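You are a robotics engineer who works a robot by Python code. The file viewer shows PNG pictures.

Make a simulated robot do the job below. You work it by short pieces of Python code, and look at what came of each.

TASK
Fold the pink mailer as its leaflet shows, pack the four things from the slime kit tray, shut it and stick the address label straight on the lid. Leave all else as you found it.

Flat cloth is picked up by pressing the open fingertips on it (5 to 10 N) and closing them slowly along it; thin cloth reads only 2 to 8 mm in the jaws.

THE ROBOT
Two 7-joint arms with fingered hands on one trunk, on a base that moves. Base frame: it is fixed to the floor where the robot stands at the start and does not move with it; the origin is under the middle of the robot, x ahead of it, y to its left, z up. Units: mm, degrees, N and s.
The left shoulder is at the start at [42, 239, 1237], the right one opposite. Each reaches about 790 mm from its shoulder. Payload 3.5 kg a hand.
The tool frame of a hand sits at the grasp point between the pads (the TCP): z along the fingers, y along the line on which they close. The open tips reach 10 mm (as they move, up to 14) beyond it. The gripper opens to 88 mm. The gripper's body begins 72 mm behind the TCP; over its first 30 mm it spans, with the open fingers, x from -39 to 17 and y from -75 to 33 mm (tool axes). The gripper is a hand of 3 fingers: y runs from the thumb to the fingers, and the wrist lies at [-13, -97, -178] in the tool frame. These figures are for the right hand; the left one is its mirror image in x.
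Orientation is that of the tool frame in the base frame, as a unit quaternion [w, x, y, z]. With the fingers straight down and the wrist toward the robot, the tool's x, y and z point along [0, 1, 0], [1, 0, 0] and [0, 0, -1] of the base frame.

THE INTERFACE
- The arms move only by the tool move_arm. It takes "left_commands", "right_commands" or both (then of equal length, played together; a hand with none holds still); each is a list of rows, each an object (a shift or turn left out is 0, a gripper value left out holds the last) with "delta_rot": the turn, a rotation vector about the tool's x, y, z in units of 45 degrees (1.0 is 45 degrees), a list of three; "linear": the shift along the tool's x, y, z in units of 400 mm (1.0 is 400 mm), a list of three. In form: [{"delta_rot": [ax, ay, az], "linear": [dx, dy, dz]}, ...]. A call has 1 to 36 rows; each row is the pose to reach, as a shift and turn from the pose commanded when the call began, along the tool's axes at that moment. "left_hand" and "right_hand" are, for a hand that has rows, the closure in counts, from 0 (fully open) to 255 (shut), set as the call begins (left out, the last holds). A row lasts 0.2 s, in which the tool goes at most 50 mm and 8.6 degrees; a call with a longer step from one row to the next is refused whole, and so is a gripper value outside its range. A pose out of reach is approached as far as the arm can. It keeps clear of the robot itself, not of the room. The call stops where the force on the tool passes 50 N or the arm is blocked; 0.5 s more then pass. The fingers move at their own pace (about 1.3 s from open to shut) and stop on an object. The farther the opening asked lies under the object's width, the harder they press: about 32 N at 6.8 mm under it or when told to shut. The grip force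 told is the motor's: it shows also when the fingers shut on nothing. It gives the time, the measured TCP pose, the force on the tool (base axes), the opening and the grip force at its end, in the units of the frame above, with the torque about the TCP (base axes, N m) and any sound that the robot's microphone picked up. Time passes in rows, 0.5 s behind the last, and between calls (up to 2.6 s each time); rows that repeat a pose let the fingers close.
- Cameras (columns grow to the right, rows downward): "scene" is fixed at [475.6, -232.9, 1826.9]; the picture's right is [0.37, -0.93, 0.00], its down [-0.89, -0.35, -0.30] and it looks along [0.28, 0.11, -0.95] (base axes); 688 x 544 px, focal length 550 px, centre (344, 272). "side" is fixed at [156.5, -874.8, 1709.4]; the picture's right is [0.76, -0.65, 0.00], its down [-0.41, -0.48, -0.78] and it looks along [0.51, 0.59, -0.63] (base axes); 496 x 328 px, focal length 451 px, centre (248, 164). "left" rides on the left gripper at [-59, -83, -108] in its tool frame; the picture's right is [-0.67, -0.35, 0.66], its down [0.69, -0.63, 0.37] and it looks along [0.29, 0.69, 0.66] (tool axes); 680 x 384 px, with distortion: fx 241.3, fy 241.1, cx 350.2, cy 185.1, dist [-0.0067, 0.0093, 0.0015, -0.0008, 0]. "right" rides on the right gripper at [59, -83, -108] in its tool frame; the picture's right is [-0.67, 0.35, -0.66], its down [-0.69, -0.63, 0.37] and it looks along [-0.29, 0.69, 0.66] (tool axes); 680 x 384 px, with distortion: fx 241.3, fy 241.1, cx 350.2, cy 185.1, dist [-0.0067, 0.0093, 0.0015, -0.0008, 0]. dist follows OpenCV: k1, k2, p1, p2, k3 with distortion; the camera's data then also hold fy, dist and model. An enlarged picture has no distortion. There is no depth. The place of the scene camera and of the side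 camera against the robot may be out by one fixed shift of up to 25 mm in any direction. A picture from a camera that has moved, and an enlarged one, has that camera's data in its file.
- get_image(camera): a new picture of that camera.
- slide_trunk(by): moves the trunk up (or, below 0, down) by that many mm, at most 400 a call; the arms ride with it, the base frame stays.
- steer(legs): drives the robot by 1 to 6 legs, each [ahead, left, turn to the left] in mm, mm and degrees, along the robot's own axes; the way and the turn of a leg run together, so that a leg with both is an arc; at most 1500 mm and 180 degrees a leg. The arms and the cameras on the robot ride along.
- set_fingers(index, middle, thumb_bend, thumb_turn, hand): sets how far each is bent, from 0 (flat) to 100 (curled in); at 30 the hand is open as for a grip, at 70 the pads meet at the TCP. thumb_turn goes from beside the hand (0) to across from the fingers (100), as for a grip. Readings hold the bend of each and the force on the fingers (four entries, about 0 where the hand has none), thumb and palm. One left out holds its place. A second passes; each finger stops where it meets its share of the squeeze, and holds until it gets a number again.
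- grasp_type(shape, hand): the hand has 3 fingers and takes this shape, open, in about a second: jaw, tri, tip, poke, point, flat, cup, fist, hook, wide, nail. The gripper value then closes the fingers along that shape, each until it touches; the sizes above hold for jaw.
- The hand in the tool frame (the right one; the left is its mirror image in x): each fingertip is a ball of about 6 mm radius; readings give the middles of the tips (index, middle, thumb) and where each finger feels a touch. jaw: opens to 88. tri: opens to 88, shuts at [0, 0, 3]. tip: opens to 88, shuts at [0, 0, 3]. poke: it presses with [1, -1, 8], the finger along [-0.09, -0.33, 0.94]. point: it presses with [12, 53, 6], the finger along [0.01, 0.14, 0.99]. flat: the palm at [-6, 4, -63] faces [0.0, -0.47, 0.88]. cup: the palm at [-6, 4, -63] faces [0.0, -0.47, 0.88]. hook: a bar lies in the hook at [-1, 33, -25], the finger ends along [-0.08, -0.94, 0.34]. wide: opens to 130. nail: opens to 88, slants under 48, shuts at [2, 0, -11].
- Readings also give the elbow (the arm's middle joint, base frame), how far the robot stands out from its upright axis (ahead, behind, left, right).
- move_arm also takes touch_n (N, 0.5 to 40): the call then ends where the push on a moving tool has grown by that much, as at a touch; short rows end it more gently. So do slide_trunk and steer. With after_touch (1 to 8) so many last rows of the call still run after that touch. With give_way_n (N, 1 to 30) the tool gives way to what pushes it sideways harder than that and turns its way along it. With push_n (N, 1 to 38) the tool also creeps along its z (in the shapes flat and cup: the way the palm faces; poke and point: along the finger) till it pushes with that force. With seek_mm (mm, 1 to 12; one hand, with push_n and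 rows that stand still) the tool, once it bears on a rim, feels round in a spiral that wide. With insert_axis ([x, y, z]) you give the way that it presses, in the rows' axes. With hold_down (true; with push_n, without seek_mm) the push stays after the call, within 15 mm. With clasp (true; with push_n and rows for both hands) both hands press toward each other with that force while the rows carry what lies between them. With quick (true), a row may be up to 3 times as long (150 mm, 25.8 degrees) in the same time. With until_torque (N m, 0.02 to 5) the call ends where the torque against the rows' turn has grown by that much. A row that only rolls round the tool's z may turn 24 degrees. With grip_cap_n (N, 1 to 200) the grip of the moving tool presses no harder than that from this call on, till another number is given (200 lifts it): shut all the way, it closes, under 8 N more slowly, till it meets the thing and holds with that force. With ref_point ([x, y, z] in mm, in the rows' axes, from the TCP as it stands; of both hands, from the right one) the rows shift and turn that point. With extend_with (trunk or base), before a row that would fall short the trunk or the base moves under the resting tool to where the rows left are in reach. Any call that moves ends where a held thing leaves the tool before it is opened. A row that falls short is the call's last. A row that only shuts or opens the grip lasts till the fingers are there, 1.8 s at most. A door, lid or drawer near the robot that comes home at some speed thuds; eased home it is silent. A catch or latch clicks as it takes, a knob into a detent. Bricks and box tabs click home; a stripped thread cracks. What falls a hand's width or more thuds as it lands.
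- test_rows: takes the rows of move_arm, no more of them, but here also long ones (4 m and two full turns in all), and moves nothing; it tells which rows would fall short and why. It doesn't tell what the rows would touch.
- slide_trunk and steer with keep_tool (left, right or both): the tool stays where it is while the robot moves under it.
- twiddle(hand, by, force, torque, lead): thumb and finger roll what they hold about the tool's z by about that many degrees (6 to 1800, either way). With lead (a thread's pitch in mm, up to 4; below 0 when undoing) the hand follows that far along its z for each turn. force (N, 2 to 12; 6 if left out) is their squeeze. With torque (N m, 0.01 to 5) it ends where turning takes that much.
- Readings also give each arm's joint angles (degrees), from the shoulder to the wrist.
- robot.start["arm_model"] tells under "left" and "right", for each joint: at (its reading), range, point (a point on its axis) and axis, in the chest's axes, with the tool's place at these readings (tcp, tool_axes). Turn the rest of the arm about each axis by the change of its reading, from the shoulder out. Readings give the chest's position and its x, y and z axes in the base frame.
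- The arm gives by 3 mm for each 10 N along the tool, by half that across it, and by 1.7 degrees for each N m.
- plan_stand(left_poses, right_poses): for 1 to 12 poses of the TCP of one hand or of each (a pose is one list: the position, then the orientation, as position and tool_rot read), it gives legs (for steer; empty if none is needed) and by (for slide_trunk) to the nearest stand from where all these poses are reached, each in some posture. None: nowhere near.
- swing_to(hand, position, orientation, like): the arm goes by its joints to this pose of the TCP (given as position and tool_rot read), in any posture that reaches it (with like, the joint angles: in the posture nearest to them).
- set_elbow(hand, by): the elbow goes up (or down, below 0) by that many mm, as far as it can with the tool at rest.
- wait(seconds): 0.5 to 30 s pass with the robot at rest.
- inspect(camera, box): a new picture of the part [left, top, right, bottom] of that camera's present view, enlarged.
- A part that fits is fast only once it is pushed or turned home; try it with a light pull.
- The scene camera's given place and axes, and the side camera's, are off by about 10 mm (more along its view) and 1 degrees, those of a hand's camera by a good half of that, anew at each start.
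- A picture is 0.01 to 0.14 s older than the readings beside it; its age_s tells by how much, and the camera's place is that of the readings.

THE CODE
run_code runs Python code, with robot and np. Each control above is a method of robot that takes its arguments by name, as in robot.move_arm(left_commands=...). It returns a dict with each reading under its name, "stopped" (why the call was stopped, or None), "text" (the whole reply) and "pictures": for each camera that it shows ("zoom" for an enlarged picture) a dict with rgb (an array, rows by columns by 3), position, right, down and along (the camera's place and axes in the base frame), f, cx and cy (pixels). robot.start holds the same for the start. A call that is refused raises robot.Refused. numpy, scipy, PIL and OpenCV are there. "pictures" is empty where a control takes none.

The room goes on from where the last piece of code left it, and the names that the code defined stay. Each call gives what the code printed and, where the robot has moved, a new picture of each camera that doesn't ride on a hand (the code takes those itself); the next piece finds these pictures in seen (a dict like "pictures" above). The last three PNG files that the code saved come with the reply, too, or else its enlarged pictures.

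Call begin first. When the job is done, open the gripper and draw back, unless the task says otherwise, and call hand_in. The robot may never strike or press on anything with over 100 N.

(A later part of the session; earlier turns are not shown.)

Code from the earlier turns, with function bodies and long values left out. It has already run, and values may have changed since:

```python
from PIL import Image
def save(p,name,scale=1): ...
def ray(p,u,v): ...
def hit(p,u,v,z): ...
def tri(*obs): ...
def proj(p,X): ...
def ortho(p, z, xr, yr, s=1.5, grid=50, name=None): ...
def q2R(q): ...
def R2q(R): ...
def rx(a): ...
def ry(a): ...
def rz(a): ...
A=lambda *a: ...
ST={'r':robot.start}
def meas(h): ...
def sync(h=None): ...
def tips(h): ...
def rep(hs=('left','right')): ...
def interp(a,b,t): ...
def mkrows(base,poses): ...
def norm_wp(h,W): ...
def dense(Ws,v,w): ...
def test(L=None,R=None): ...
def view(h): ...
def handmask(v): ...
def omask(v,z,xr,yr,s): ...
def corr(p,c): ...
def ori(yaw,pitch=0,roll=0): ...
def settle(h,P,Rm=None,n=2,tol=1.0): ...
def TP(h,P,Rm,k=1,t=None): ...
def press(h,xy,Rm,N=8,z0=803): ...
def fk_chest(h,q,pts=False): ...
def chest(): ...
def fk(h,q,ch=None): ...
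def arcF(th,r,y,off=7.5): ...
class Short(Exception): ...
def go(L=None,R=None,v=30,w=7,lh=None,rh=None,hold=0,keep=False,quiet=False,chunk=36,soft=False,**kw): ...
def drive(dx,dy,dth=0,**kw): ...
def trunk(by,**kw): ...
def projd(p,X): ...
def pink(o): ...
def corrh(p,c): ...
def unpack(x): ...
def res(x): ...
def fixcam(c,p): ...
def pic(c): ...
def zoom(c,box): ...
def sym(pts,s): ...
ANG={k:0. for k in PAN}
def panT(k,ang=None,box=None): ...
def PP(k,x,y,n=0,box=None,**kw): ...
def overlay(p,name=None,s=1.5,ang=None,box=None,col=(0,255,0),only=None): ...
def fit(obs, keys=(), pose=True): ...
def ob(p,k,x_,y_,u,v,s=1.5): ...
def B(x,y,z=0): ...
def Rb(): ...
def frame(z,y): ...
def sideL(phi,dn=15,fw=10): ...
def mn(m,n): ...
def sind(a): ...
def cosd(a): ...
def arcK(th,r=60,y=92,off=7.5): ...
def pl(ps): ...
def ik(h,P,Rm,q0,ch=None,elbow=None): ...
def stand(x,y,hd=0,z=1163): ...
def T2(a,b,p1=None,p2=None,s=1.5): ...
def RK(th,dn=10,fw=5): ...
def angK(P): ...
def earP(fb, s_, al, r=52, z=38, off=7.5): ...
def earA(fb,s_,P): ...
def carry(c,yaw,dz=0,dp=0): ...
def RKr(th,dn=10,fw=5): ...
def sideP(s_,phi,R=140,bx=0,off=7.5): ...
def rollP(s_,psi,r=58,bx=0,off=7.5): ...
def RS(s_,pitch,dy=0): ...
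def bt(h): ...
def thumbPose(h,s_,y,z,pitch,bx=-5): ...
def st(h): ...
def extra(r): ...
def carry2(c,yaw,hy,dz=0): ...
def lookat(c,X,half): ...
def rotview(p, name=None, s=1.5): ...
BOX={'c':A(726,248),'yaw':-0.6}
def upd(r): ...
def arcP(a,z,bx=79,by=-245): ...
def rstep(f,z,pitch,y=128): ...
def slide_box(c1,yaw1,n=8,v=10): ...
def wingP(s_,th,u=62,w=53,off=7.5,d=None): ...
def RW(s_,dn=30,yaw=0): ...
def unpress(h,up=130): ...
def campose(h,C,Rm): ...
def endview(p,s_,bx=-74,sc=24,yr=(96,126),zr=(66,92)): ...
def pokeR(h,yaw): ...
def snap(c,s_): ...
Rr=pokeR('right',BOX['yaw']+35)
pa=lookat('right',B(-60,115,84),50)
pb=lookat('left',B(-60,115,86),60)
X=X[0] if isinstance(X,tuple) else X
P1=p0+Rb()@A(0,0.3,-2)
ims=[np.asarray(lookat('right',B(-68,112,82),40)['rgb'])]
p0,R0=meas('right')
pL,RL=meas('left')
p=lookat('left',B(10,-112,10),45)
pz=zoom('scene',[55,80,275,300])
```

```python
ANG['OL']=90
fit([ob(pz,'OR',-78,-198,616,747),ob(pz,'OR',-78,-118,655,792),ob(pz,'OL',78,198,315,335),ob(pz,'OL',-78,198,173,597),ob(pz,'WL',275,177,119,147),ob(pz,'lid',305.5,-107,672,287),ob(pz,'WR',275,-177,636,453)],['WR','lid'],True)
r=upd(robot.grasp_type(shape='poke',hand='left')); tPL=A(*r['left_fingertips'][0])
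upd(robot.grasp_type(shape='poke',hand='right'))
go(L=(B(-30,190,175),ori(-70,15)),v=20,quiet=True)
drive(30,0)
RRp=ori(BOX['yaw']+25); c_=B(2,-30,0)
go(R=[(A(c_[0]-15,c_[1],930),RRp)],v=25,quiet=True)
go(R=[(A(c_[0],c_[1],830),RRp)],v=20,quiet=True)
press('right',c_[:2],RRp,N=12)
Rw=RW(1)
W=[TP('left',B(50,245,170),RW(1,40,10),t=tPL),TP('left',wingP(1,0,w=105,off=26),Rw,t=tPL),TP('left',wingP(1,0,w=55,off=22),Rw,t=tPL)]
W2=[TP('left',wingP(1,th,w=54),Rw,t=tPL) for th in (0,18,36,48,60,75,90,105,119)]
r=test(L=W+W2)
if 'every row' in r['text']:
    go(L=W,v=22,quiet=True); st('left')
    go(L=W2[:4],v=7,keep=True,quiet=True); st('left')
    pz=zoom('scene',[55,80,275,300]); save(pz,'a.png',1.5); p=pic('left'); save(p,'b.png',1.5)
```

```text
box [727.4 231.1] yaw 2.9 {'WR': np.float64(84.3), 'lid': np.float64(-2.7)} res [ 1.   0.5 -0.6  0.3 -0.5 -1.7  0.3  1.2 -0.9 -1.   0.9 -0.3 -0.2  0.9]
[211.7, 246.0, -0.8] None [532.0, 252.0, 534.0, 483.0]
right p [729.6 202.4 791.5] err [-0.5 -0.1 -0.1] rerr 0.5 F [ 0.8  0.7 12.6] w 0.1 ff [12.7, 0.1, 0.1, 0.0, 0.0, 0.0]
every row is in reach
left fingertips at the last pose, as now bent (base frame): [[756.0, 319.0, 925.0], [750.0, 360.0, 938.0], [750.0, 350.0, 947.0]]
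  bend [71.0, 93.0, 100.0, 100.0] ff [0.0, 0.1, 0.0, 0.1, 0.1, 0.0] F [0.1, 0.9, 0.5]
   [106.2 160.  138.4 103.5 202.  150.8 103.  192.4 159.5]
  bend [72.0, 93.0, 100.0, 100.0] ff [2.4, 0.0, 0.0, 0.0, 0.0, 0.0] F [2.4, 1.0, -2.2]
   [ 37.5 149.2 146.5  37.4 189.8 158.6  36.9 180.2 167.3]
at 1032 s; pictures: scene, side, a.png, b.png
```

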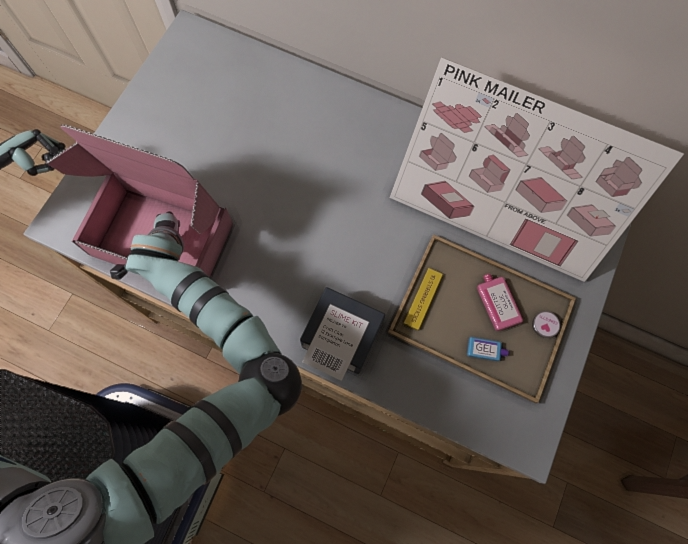

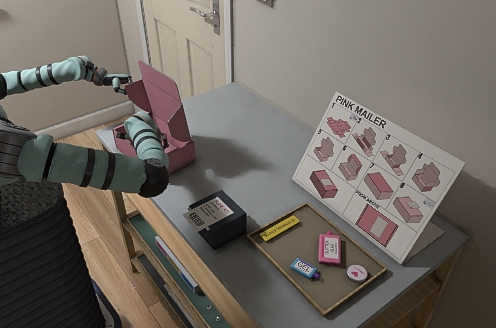

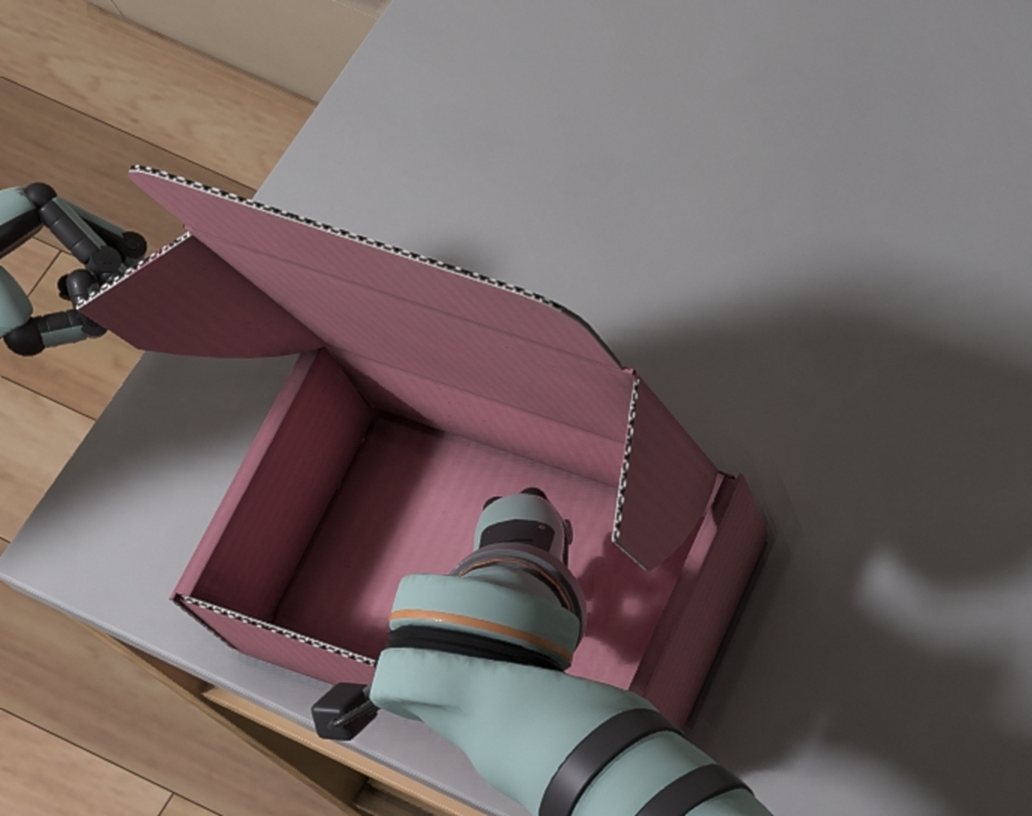

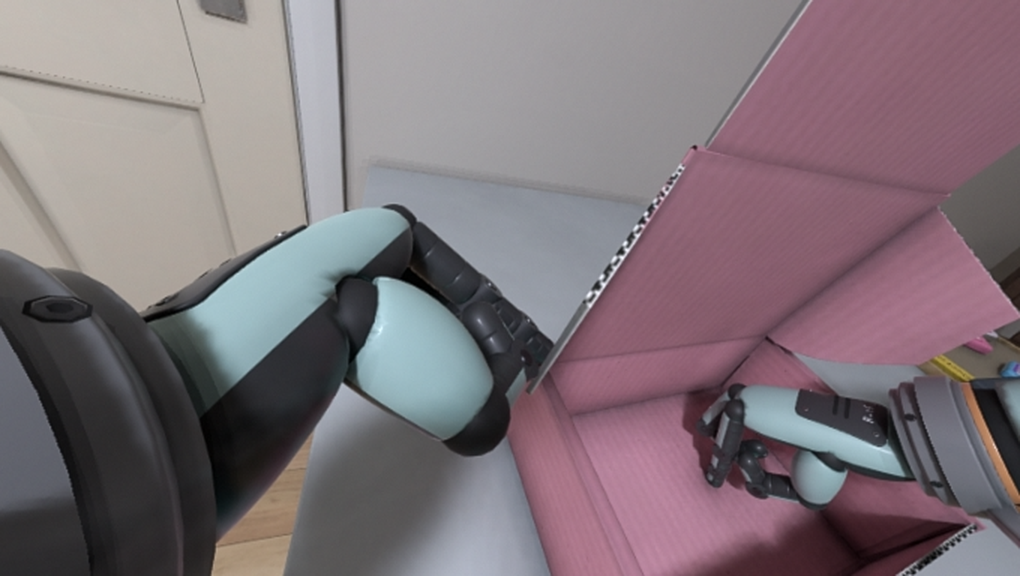

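```python
go(L=W2[4:7],v=6,keep=True,quiet=True); st('left')
go(L=W2[7:],v=5,keep=True,quiet=True,hold=2); st('left')
p=zoom('scene',[55,80,275,300]); save(p,'b.png',1.5); pz0=p
go(L=[TP('left',wingP(1,th,d=0),Rw,t=tPL) for th in (100,85,70)]+[TP('left',wingP(1,70,d=0,off=60),Rw,t=tPL)],v=8,keep=True,quiet=True); st('right')
pz=zoom('scene',[55,80,275,300]); save(pz,'a.png',1.5); pl_=pic('left'); save(pl_,'c.png',1.5)
```

```text
bend [71.0, 93.0, 100.0, 100.0] ff [2.4, 0.1, 0.0, 0.0, 0.1, 0.0] F [-1.3, 3.3, 0.7]
   [ 29.6 115.3 147.   27.9 156.5 159.8  27.3 146.9 168.5]
  bend [71.0, 93.0, 100.0, 100.0] ff [1.9, 0.0, 0.0, 0.1, 0.0, 0.0] F [-0.3, 1.9, -0.2]
   [ 35.9  87.2 147.5  34.  127.9 159.2  33.5 118.3 167.9]
  bend [75.0, 93.0, 100.0, 100.0] ff [10.3, 0.1, 0.1, 0.1, 0.0, 0.0] F [3.0, 2.2, 9.5]
   [ -7.2 -31.4  10.8   2.6 -39.   46.9  -3.6 -28.   43.7]
at 1040 s; pictures: scene, side, b.png, a.png, c.png
```

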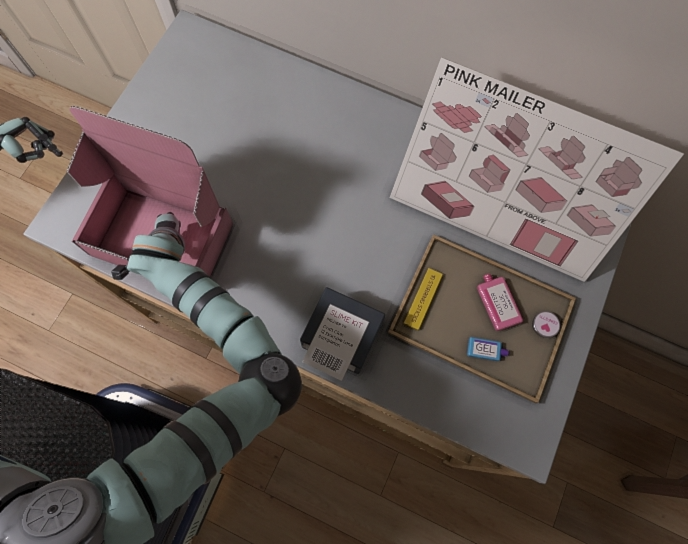

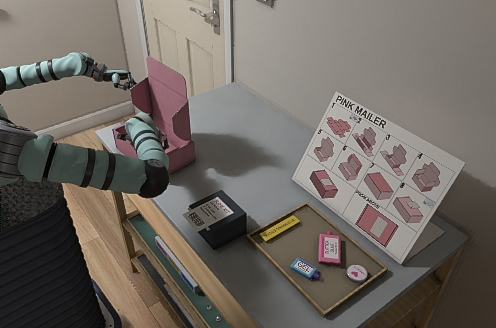

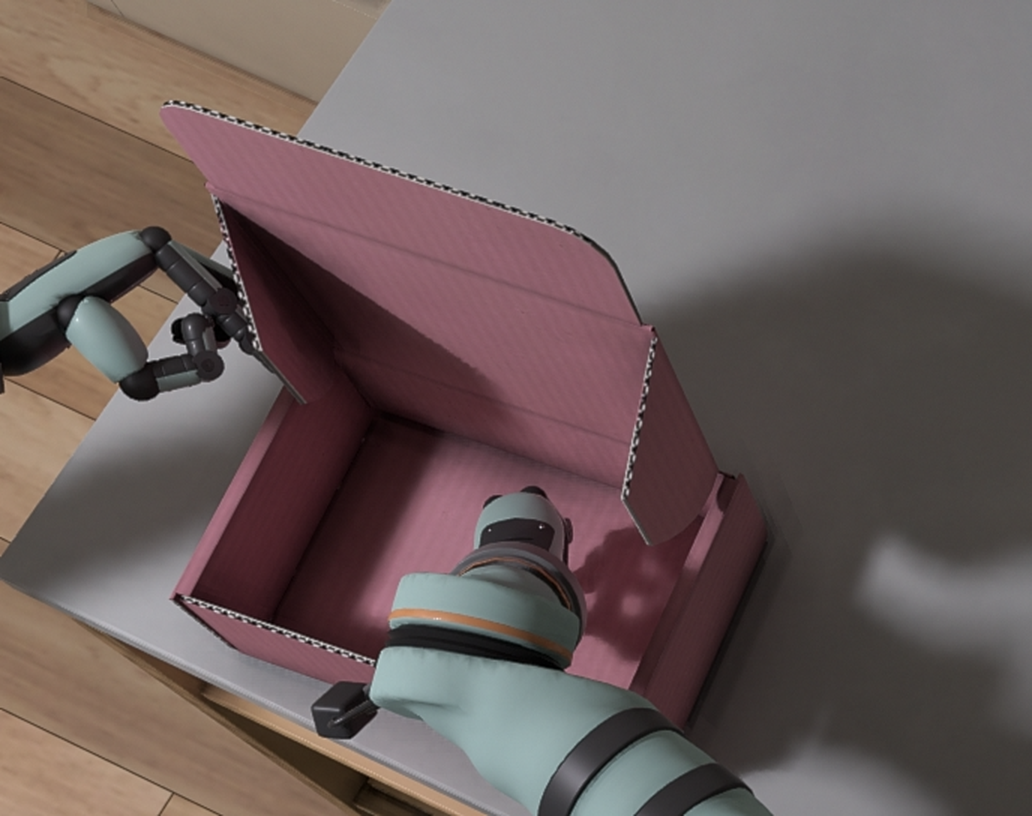

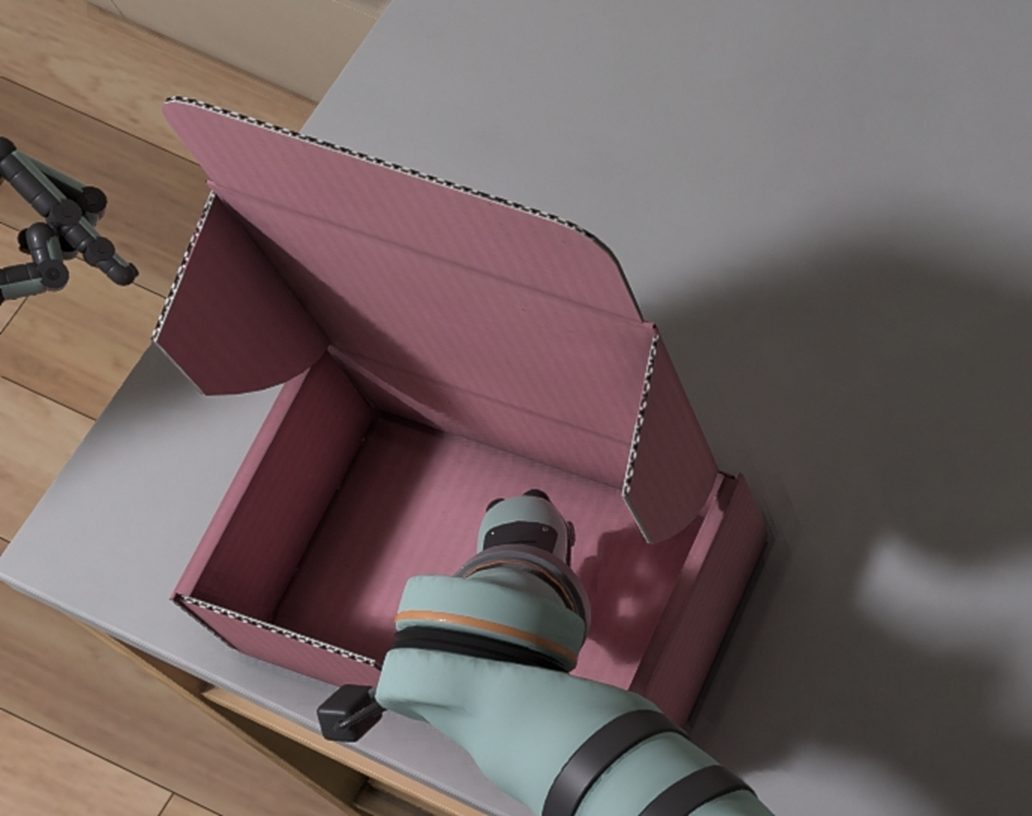

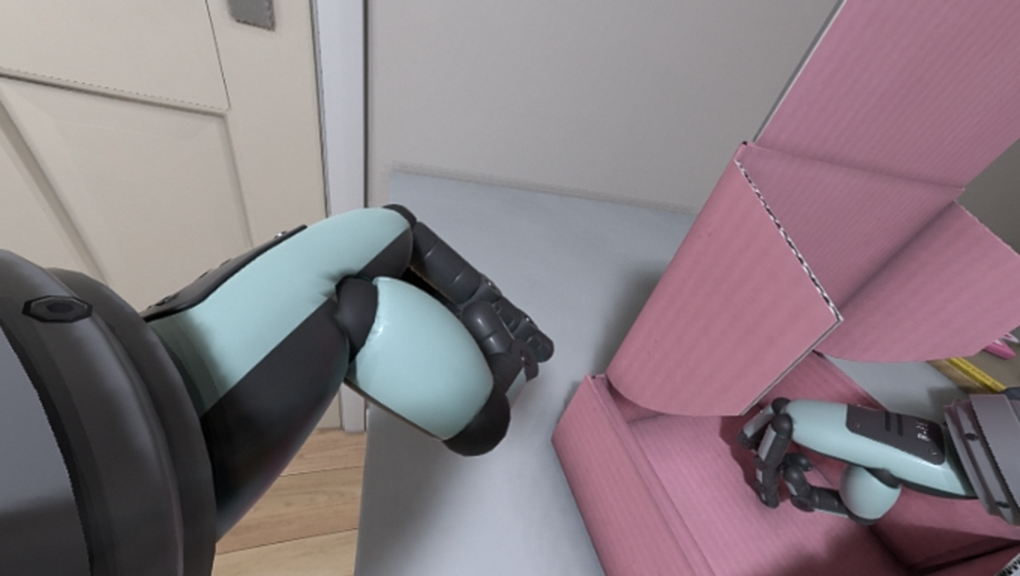

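```python
fit([ob(pz,'OL',-78,198,173,597),ob(pz,'OR',78,-198,738,477),ob(pz,'OR',78,-118,768,537),ob(pz,'lid',305.5,107,208,181),ob(pz,'lid',305.5,-107,656,323),ob(pz,'WL',275,177,154,341),ob(pz,'WR',275,-177,626,497),ob(pz,'K',155.5,-116,720,474),
     ob(pl_,'WL',275,177,840,320),ob(pl_,'lid',305.5,107,744,143),ob(pl_,'OL',78,118,552,440),ob(pl_,'OL',78,198,587,378)],['WR','WL','lid','K'],True)
overlay(pz,'a.png',only=['base','F','K','lid','tuck','WL','WR','OL','OR'])
def bx_(X): return Rb().T@(X-B(0,0))
print(bx_(PP('K',155.5,0)),bx_(PP('lid',305.5,0)),bx_(PP('tuck',379,0)))
```

```text
box [725.1 231. ] yaw 2.5 {'WR': np.float64(82.5), 'WL': np.float64(85.7), 'lid': np.float64(-3.4), 'K': np.float64(91.9)} res [-1.   2.6  0.8 -1.1 -1.3 -0.3  1.7 -0.1  0.2  0.9  0.4  0.3  0.  -0.1  7.1  3.8 -0.5  2.7 -4.2  2.5 -4.2  1.5 -2.  -0.5]
[74.4  0.  79.5] [ 78.3  -0.  229.4] [ 80.2   0.  302.9]
at 1040 s; pictures: a.png
```

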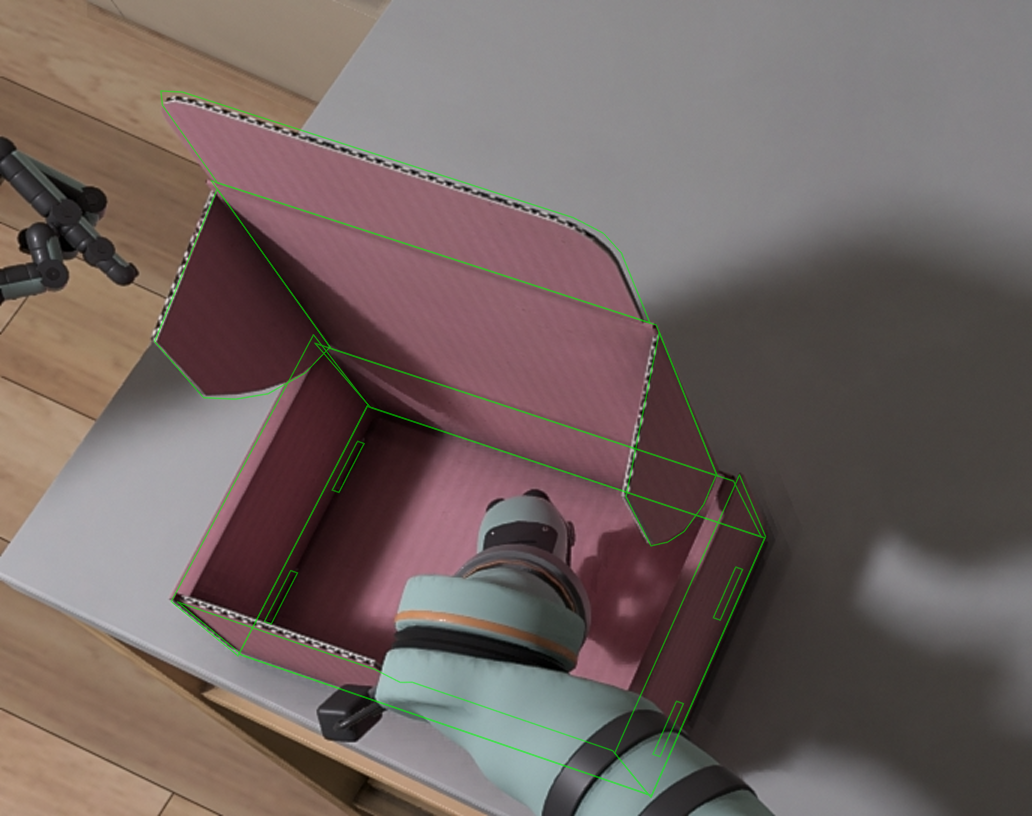

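```python
unpress('right',up=115)
r=upd(robot.grasp_type(shape='poke',hand='right')); tPR=A(*r['right_fingertips'][0])
Rr=pokeR('right',BOX['yaw']+50)
go(R=[TP('right',B(-50,-50,125),ori(35,8),t=tPR),TP('right',B(-52,-115.5,115),Rr,t=tPR)],L=(B(-40,190,260),ori(-40,20)),v=20,quiet=True)
upd(robot.grasp_type(shape='jaw',hand='left'))
def tuckPose(th,w=56,by=35,yaw=0):
    C=PP('lid',305.5,by); a=th+(ANG['K']+ANG['lid']-90)
    return (C+Rb()@A(-w*sind(a),0,w*cosd(a)),ori(BOX['yaw']+yaw,14+0.72*a))
P0,R0=tuckPose(0)
W=[(P0+A(-70,40,45),ori(-15,20)),(P0+A(0,0,48),R0),(P0,R0)]
W2=[tuckPose(t) for t in (10,20,35,50,65,80,92,102)]
r=test(L=W+W2)
pz=zoom('scene',[55,80,275,300]); overlay(pz,'a.png',only=['base','F','K','lid','tuck','WL','WR','OL','OR','SR'])
pr=pic('right'); overlay(pr,'b.png',only=['base','F','OL','OR','SR'])
```

```text
every row is in reach
left fingertips at the last pose, as now bent (base frame): [[753.0, 265.0, 1047.0], [752.0, 278.0, 1045.0], [745.0, 269.0, 950.0]]
at 1051 s; pictures: scene, side, a.png, b.png
```

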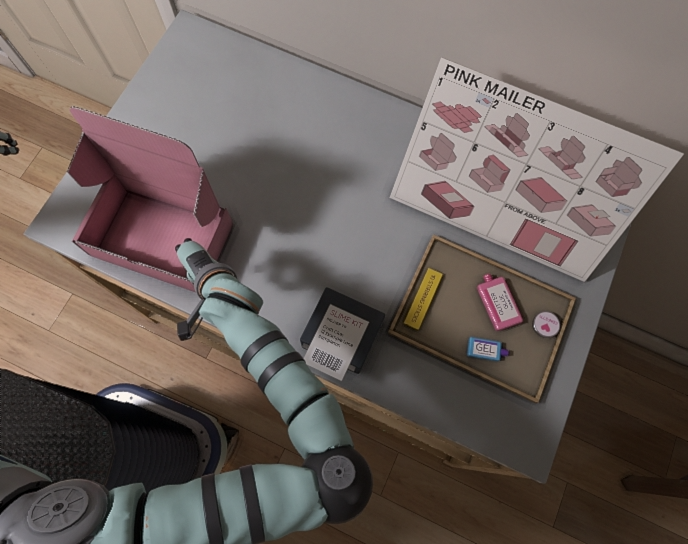

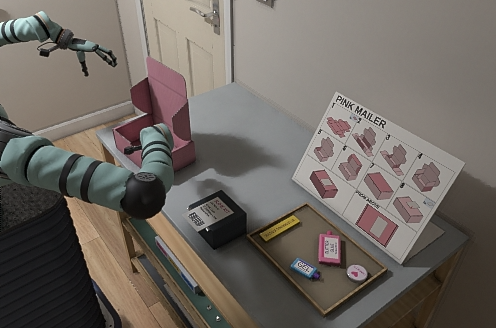

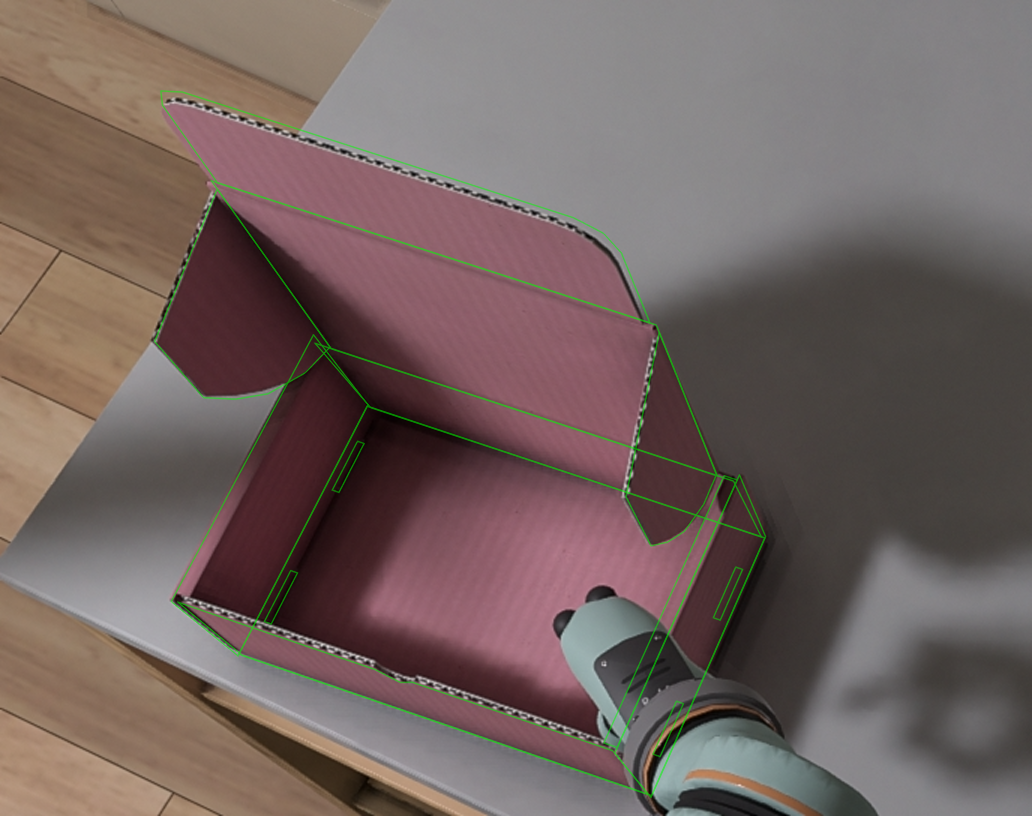

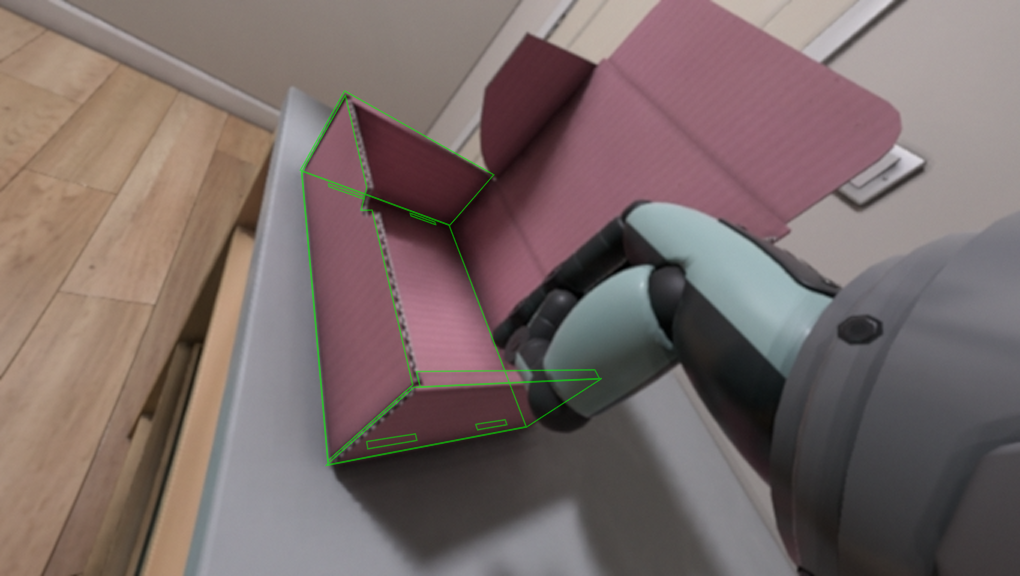

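```python
def presswall(h,P,Rm,t,N=8):
    K=h[0].upper()
    T=TP(h,P+A(0,0,14),Rm,t=t); go(**{K:T},v=10,quiet=True,hold=1); settle(h,*T)
    go(**{K:TP(h,P+A(0,0,-4),Rm,t=t)},v=3,touch_n=3,quiet=True)
    go(**{K:meas(h)},hold=4,push_n=N,hold_down=True,quiet=True,keep=True); print('hold',bt(h)[0],ST['r'][h+'_contact_force'])
presswall('right',B(-52,-115.5,86),Rr,tPR,N=9)
go(L=W[:2],v=22,lh=110,quiet=True); go(L=W[2:],v=10,quiet=True,hold=1); st('left')
r=go(L=W[2:],lh=255,hold=6,grip_cap_n=16); st('left')
p=pic('left'); save(p,'a.png',1.5); p=pic('right'); save(p,'b.png',1.5)
```

```text
hold [ -53.5 -115.8   85.3] [-2.4, -1.6, 8.4]
  bend [47.0, 47.0, 47.0, 99.0] ff [0.0, 0.0, 0.1, 0.0, 0.0, 0.0] F [0.1, 0.3, 0.1]
   [109.   27.8 287.8 109.6  41.6 287.7  48.5  33.  273.7]
left p [ 804.5  271.2 1064.1] err [ 1.2  1.7 -0.3] rerr 0.0 F [-0.3  0.4 -0.9] w 0.0 ff [0.1, 0.5, 0.1, 0.0, 0.7, 0.1]
  bend [68.0, 70.0, 68.0, 100.0] ff [0.1, 0.5, 0.1, 0.0, 0.7, 0.1] F [-0.3, 0.4, -0.9]
   [ 86.6  31.3 282.4  86.6  45.7 282.4  72.4  37.  280. ]
at 1065 s; pictures: scene, side, a.png, b.png
```

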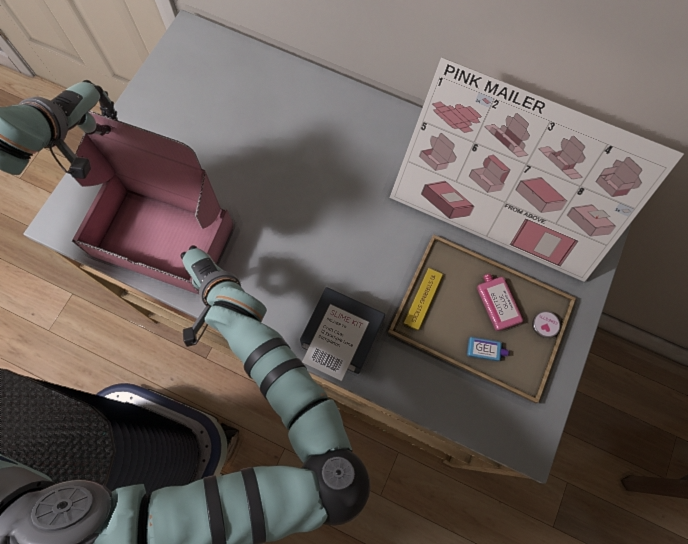

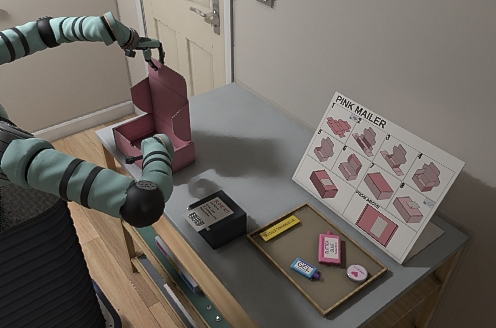

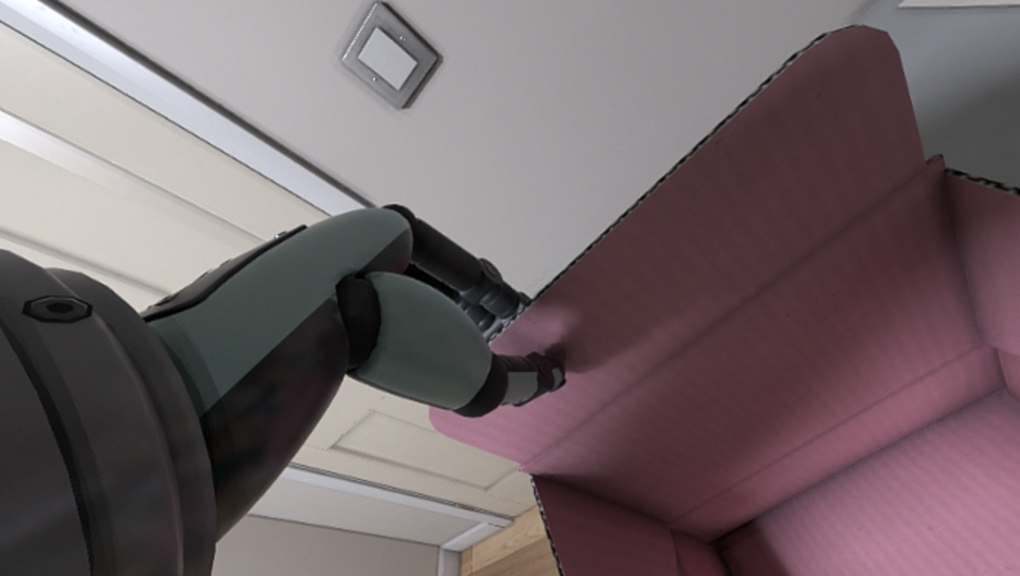

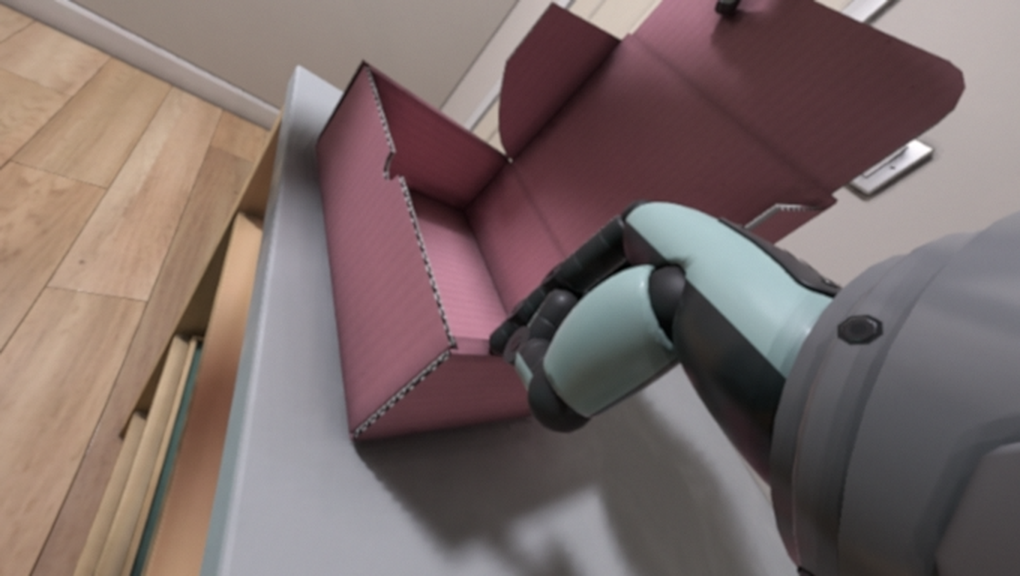

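```python
r=go(L=W[2:],lh=255,hold=4,grip_cap_n=16,keep=True,quiet=True); st('left')
if ST['r']['left_finger forces'][4]>5:
    go(L=W2[:2],v=5,w=3,keep=True,quiet=True); st('left')
    go(L=W2[2:4],v=5,w=3,keep=True,quiet=True); st('left'); print(ST['r']['right_contact_force'])
p=pic('left'); save(p,'a.png',1.5); p=lookat('side',B(50,0,180),70); save(p,'b.png',2)
```

```text
bend [70.0, 71.0, 68.0, 100.0] ff [13.4, 3.0, 0.0, 0.0, 17.3, 0.0] F [-1.1, -1.4, -0.3]
   [ 81.5  31.3 282.7  83.5  46.1 283.1  72.4  36.5 280.2]
  bend [70.0, 71.0, 68.0, 100.0] ff [16.6, 2.4, 0.0, 0.0, 19.0, 0.0] F [-0.8, -0.6, -0.5]
   [ 63.   34.8 280.   64.1  44.2 281.1  53.3  36.7 275. ]
  bend [70.0, 71.0, 68.0, 100.0] ff [17.2, 3.7, 0.0, 0.1, 17.8, 0.0] F [-0.7, 2.3, 5.9]
   [ 40.1  26.7 268.   41.6  43.9 269.6  33.4  34.6 262.9]
[-0.3, -0.4, 9.9]
at 1070 s; pictures: scene, side, a.png, b.png
```

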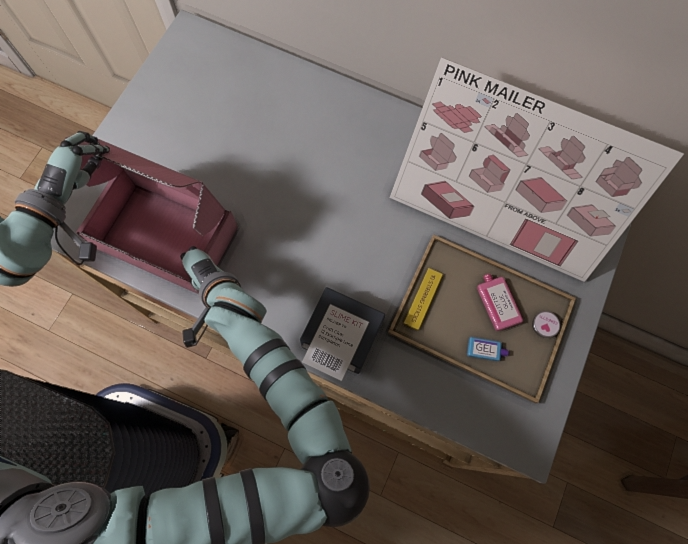

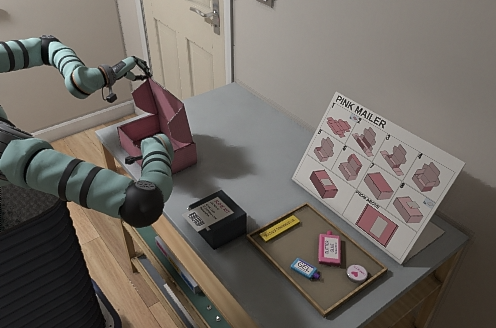

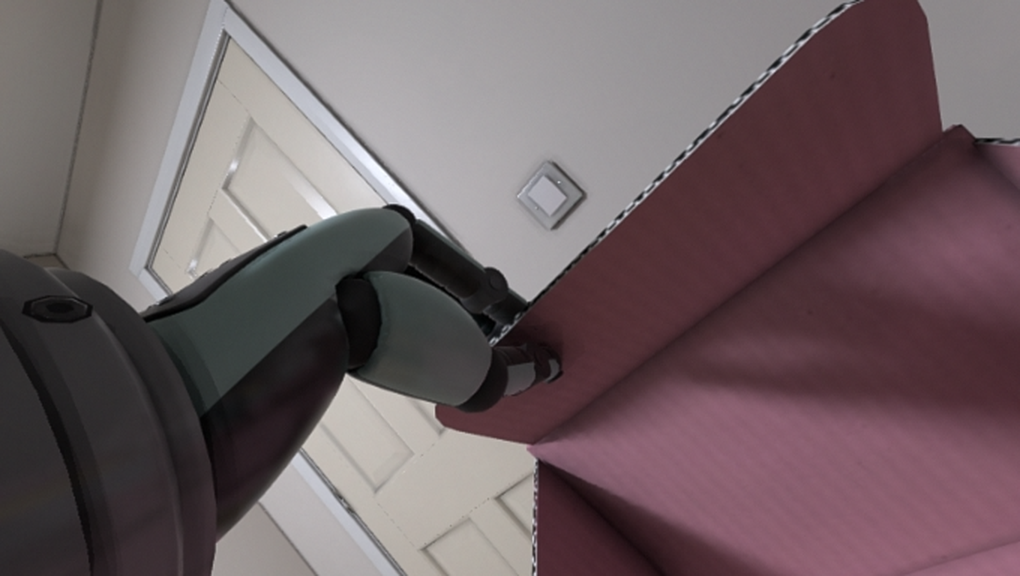

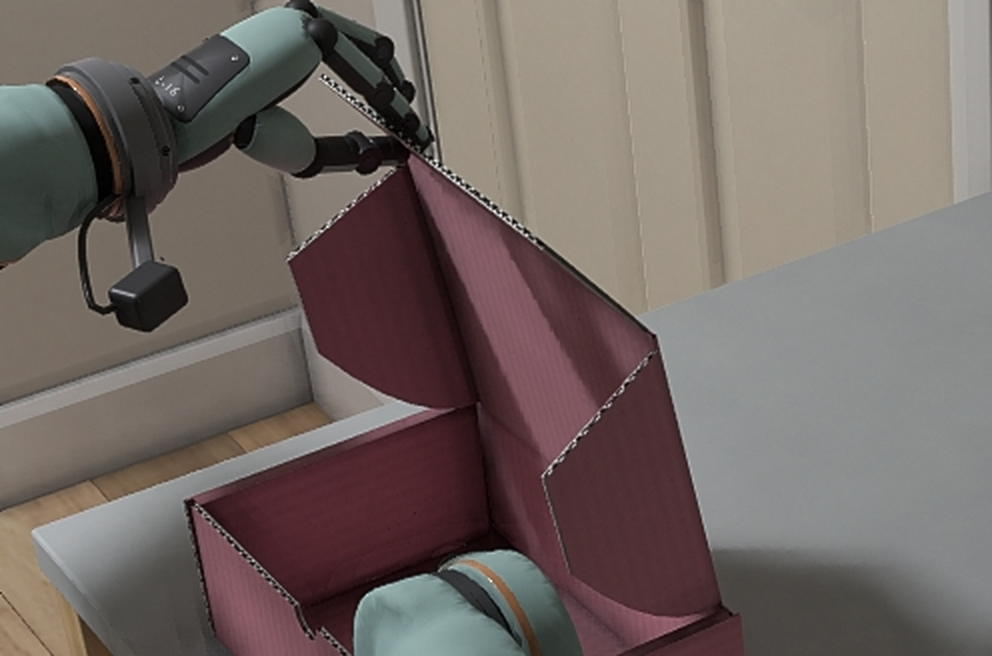

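```python
go(L=W2[4:6],v=5,w=3,keep=True,quiet=True); st('left')
go(L=W2[6:],v=5,w=3,keep=True,quiet=True,hold=3); st('left'); print(ST['r']['right_contact_force'])
pd=lookat('side',B(50,0,180),70); save(pd,'b.png',2)
go(L=[tuckPose(t) for t in (92,80,68)],v=6,w=4,keep=True,quiet=True); st('left')
go(L=tuckPose(68),lh=130,hold=4,keep=True,quiet=True,soft=True)
p0,R0=meas('left'); sync('left')
go(L=(p0-R0[:,2]*45,R0),v=12,quiet=True)
pd2=lookat('side',B(50,0,180),70); save(pd2,'a.png',2)
```

```text
bend [69.0, 70.0, 69.0, 100.0] ff [12.1, 7.2, 0.0, 0.0, 13.6, 0.0] F [-0.7, 0.2, 6.1]
   [ 27.1  32.1 247.3  27.   48.3 248.2  22.2  36.1 238.4]
  bend [69.0, 70.0, 69.0, 100.0] ff [13.3, 7.2, 0.1, 0.0, 14.7, 0.0] F [-1.2, 1.3, 5.7]
   [ 26.7  30.6 226.   26.   44.9 226.3  24.   35.2 215.1]
[0.9, 0.2, 8.7]
  bend [70.0, 71.0, 69.0, 100.0] ff [9.6, 6.0, 0.1, 0.0, 15.4, 0.0] F [0.3, -2.8, -0.2]
   [ 33.8  31.4 252.8  33.8  44.  253.9  28.4  35.7 245.9]
at 1081 s; pictures: scene, side, b.png, a.png
```

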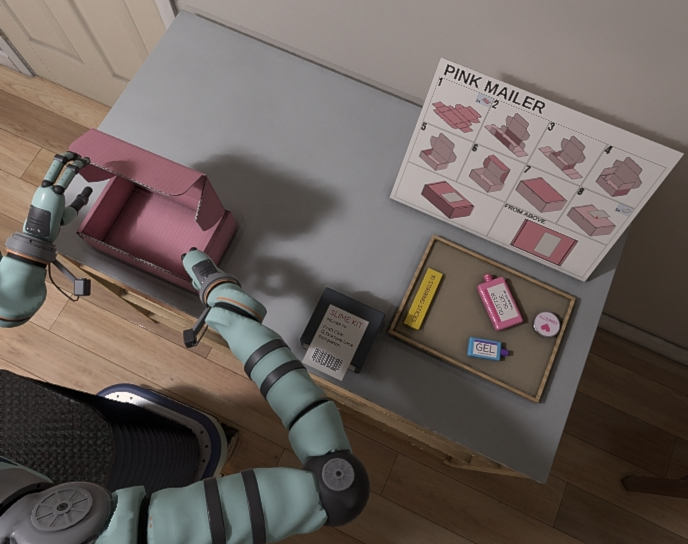

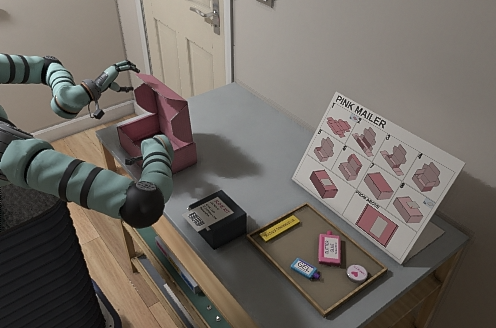

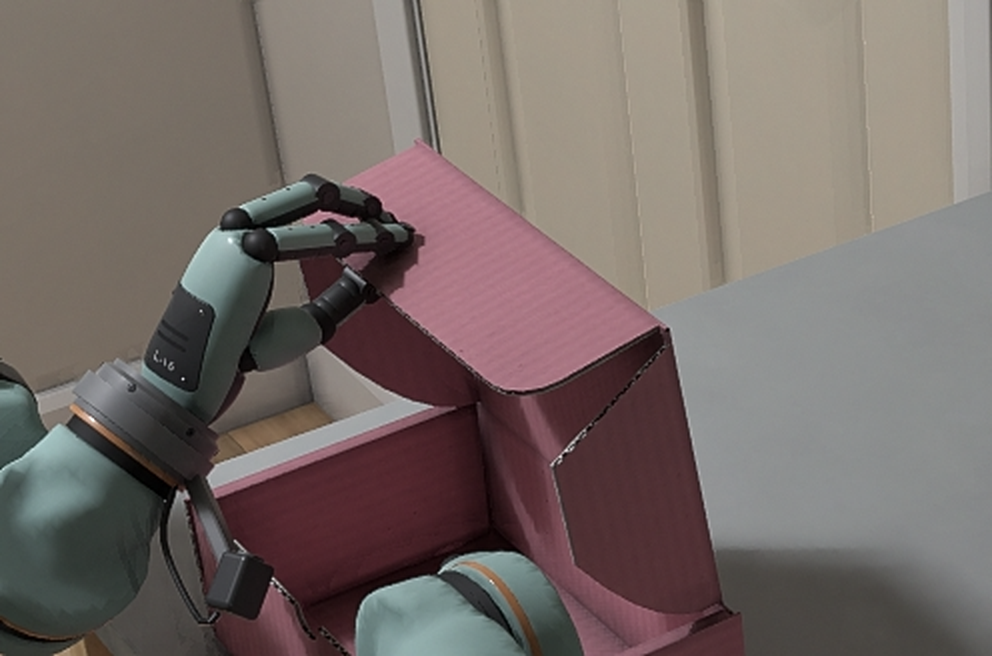

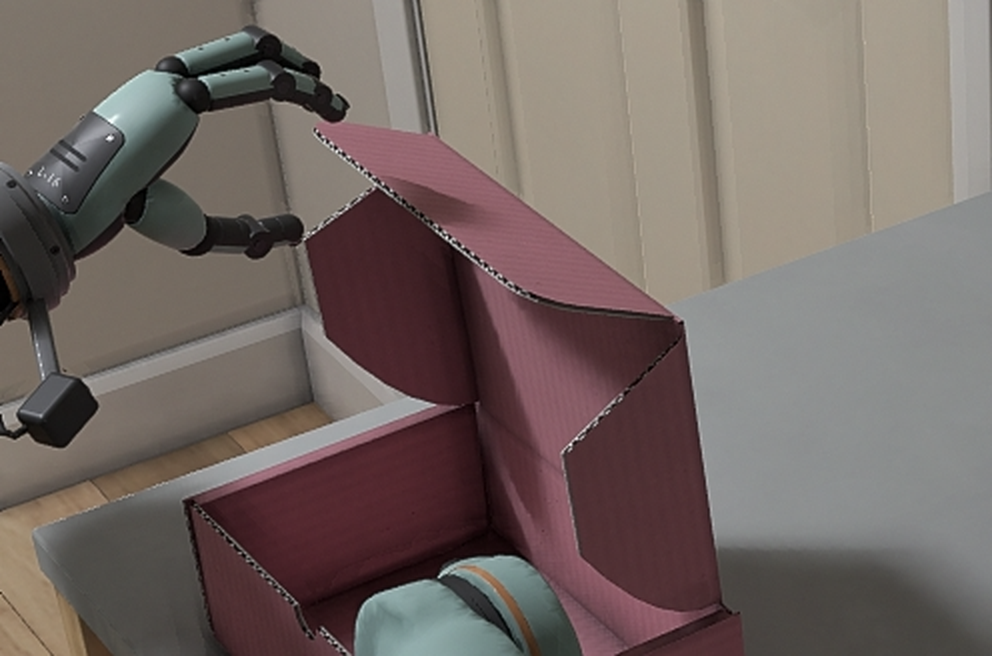

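```python
unpress('right',up=60)
go(L=[(B(-80,150,250),ori(-20,45)),(B(-60,260,230),ori(-45,20))],R=(B(-90,-230,200),ori(40,10)),v=22,quiet=True)
pz=zoom('scene',[55,80,275,300]); overlay(pz,'c.png',only=['base','F','K','lid','WL','WR','OL','OR'])
pt=zoom('scene',[385,230,585,400]); save(pt,'a.png',1.5)
pts=zoom('side',[245,200,395,320]); save(pts,'b.png',2)
```

```text
TXT: ['left hand out of reach, approached as far as the arm can: row 4 (row 4: joint 4 at its end (1 is at the shoulder); short by 14.0 mm and 3.0 degrees)']
left p [ 678.2  320.3 1041.4] err [  24.6 -167.7   32.4] rerr 49.7 F [0.4 0.4 0.3] w 42.1 ff [0.1, 0.0, 0.1, 0.0, 0.1, 0.0]
right p [660.6  44.  955.3] err [ 15.2  46.8 -23.7] rerr 6.9 F [0.6 0.5 0.4] w 0.1 ff [0.1, 0.1, 0.1, 0.1, 0.0, 0.0]
Traceback (most recent call last):
  File "code148", line 2, in <module>
    go(L=[(B(-80,150,250),ori(-20,45)),(B(-60,260,230),ori(-45,20))],R=(B(-90,-230,200),ori(40,10)),v=22,quiet=True)
    ~~^^^^^^^^^^^^^^^^^^^^^^^^^^^^^^^^^^^^^^^^^^^^^^^^^^^^^^^^^^^^^^^^^^^^^^^^^^^^^^^^^^^^^^^^^^^^^^^^^^^^^^^^^^^^^^
  File "code27", line 26, in go
    if short and not soft: raise Short('fell short')
                           ^^^^^^^^^^^^^^^^^^^^^^^^^
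Short: fell short
at 1086 s; pictures: scene, side
```

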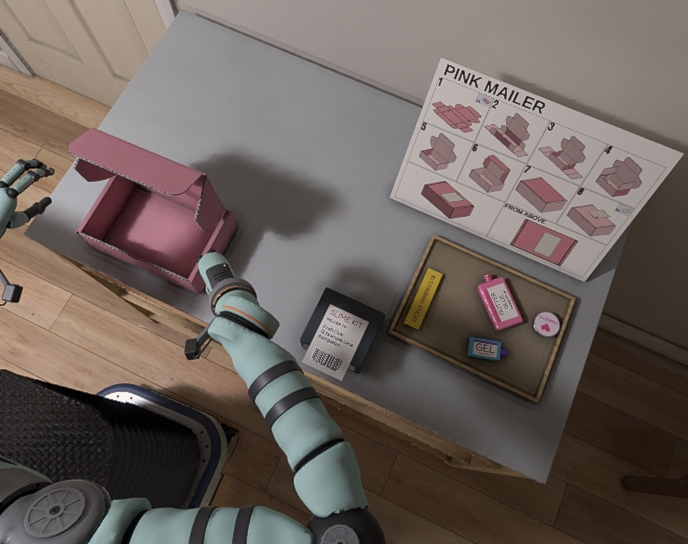

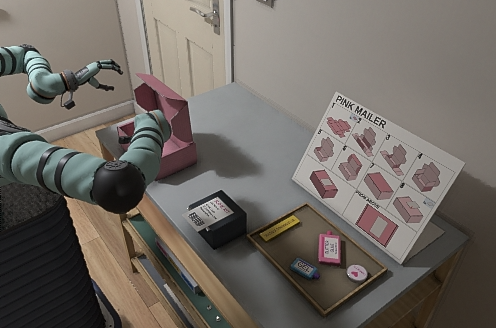

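```python
rb=ST['r']['robot x, y, heading']
W=[(A(700,430,1040),ori(-35,35)),(A(660,580,1000),ori(-40,10)),(A(rb[0]+330,rb[1]+470,960),ori(-35,0))]
r=test(L=W)
if 'every row' in r['text']:
    go(L=W,v=25,quiet=True)
    go(R=(A(660,-30,1000),ori(20,0)),v=22,quiet=True)
    pz=zoom('scene',[55,80,275,300]); overlay(pz,'c.png',only=['base','F','K','lid','WL','WR','OL','OR'])
    pt=zoom('scene',[385,230,585,400]); save(pt,'a.png',1.5)
    pts=zoom('side',[245,200,395,320]); save(pts,'b.png',2)
```

```text
left hand would fall short: row 1, 2, 3 (row 1: the arm would meet the robot's body; short by 91.0 mm and 27.0 degrees; another posture of the arm reaches the last pose; with extend_with the robot looks for a place from which the rows are in reach)
left fingertips at the last pose, as now bent (base frame): [[560.0, 694.0, 955.0], [568.0, 707.0, 957.0], [516.0, 731.0, 957.0]]
at 1086 s; pictures: scene, side
```

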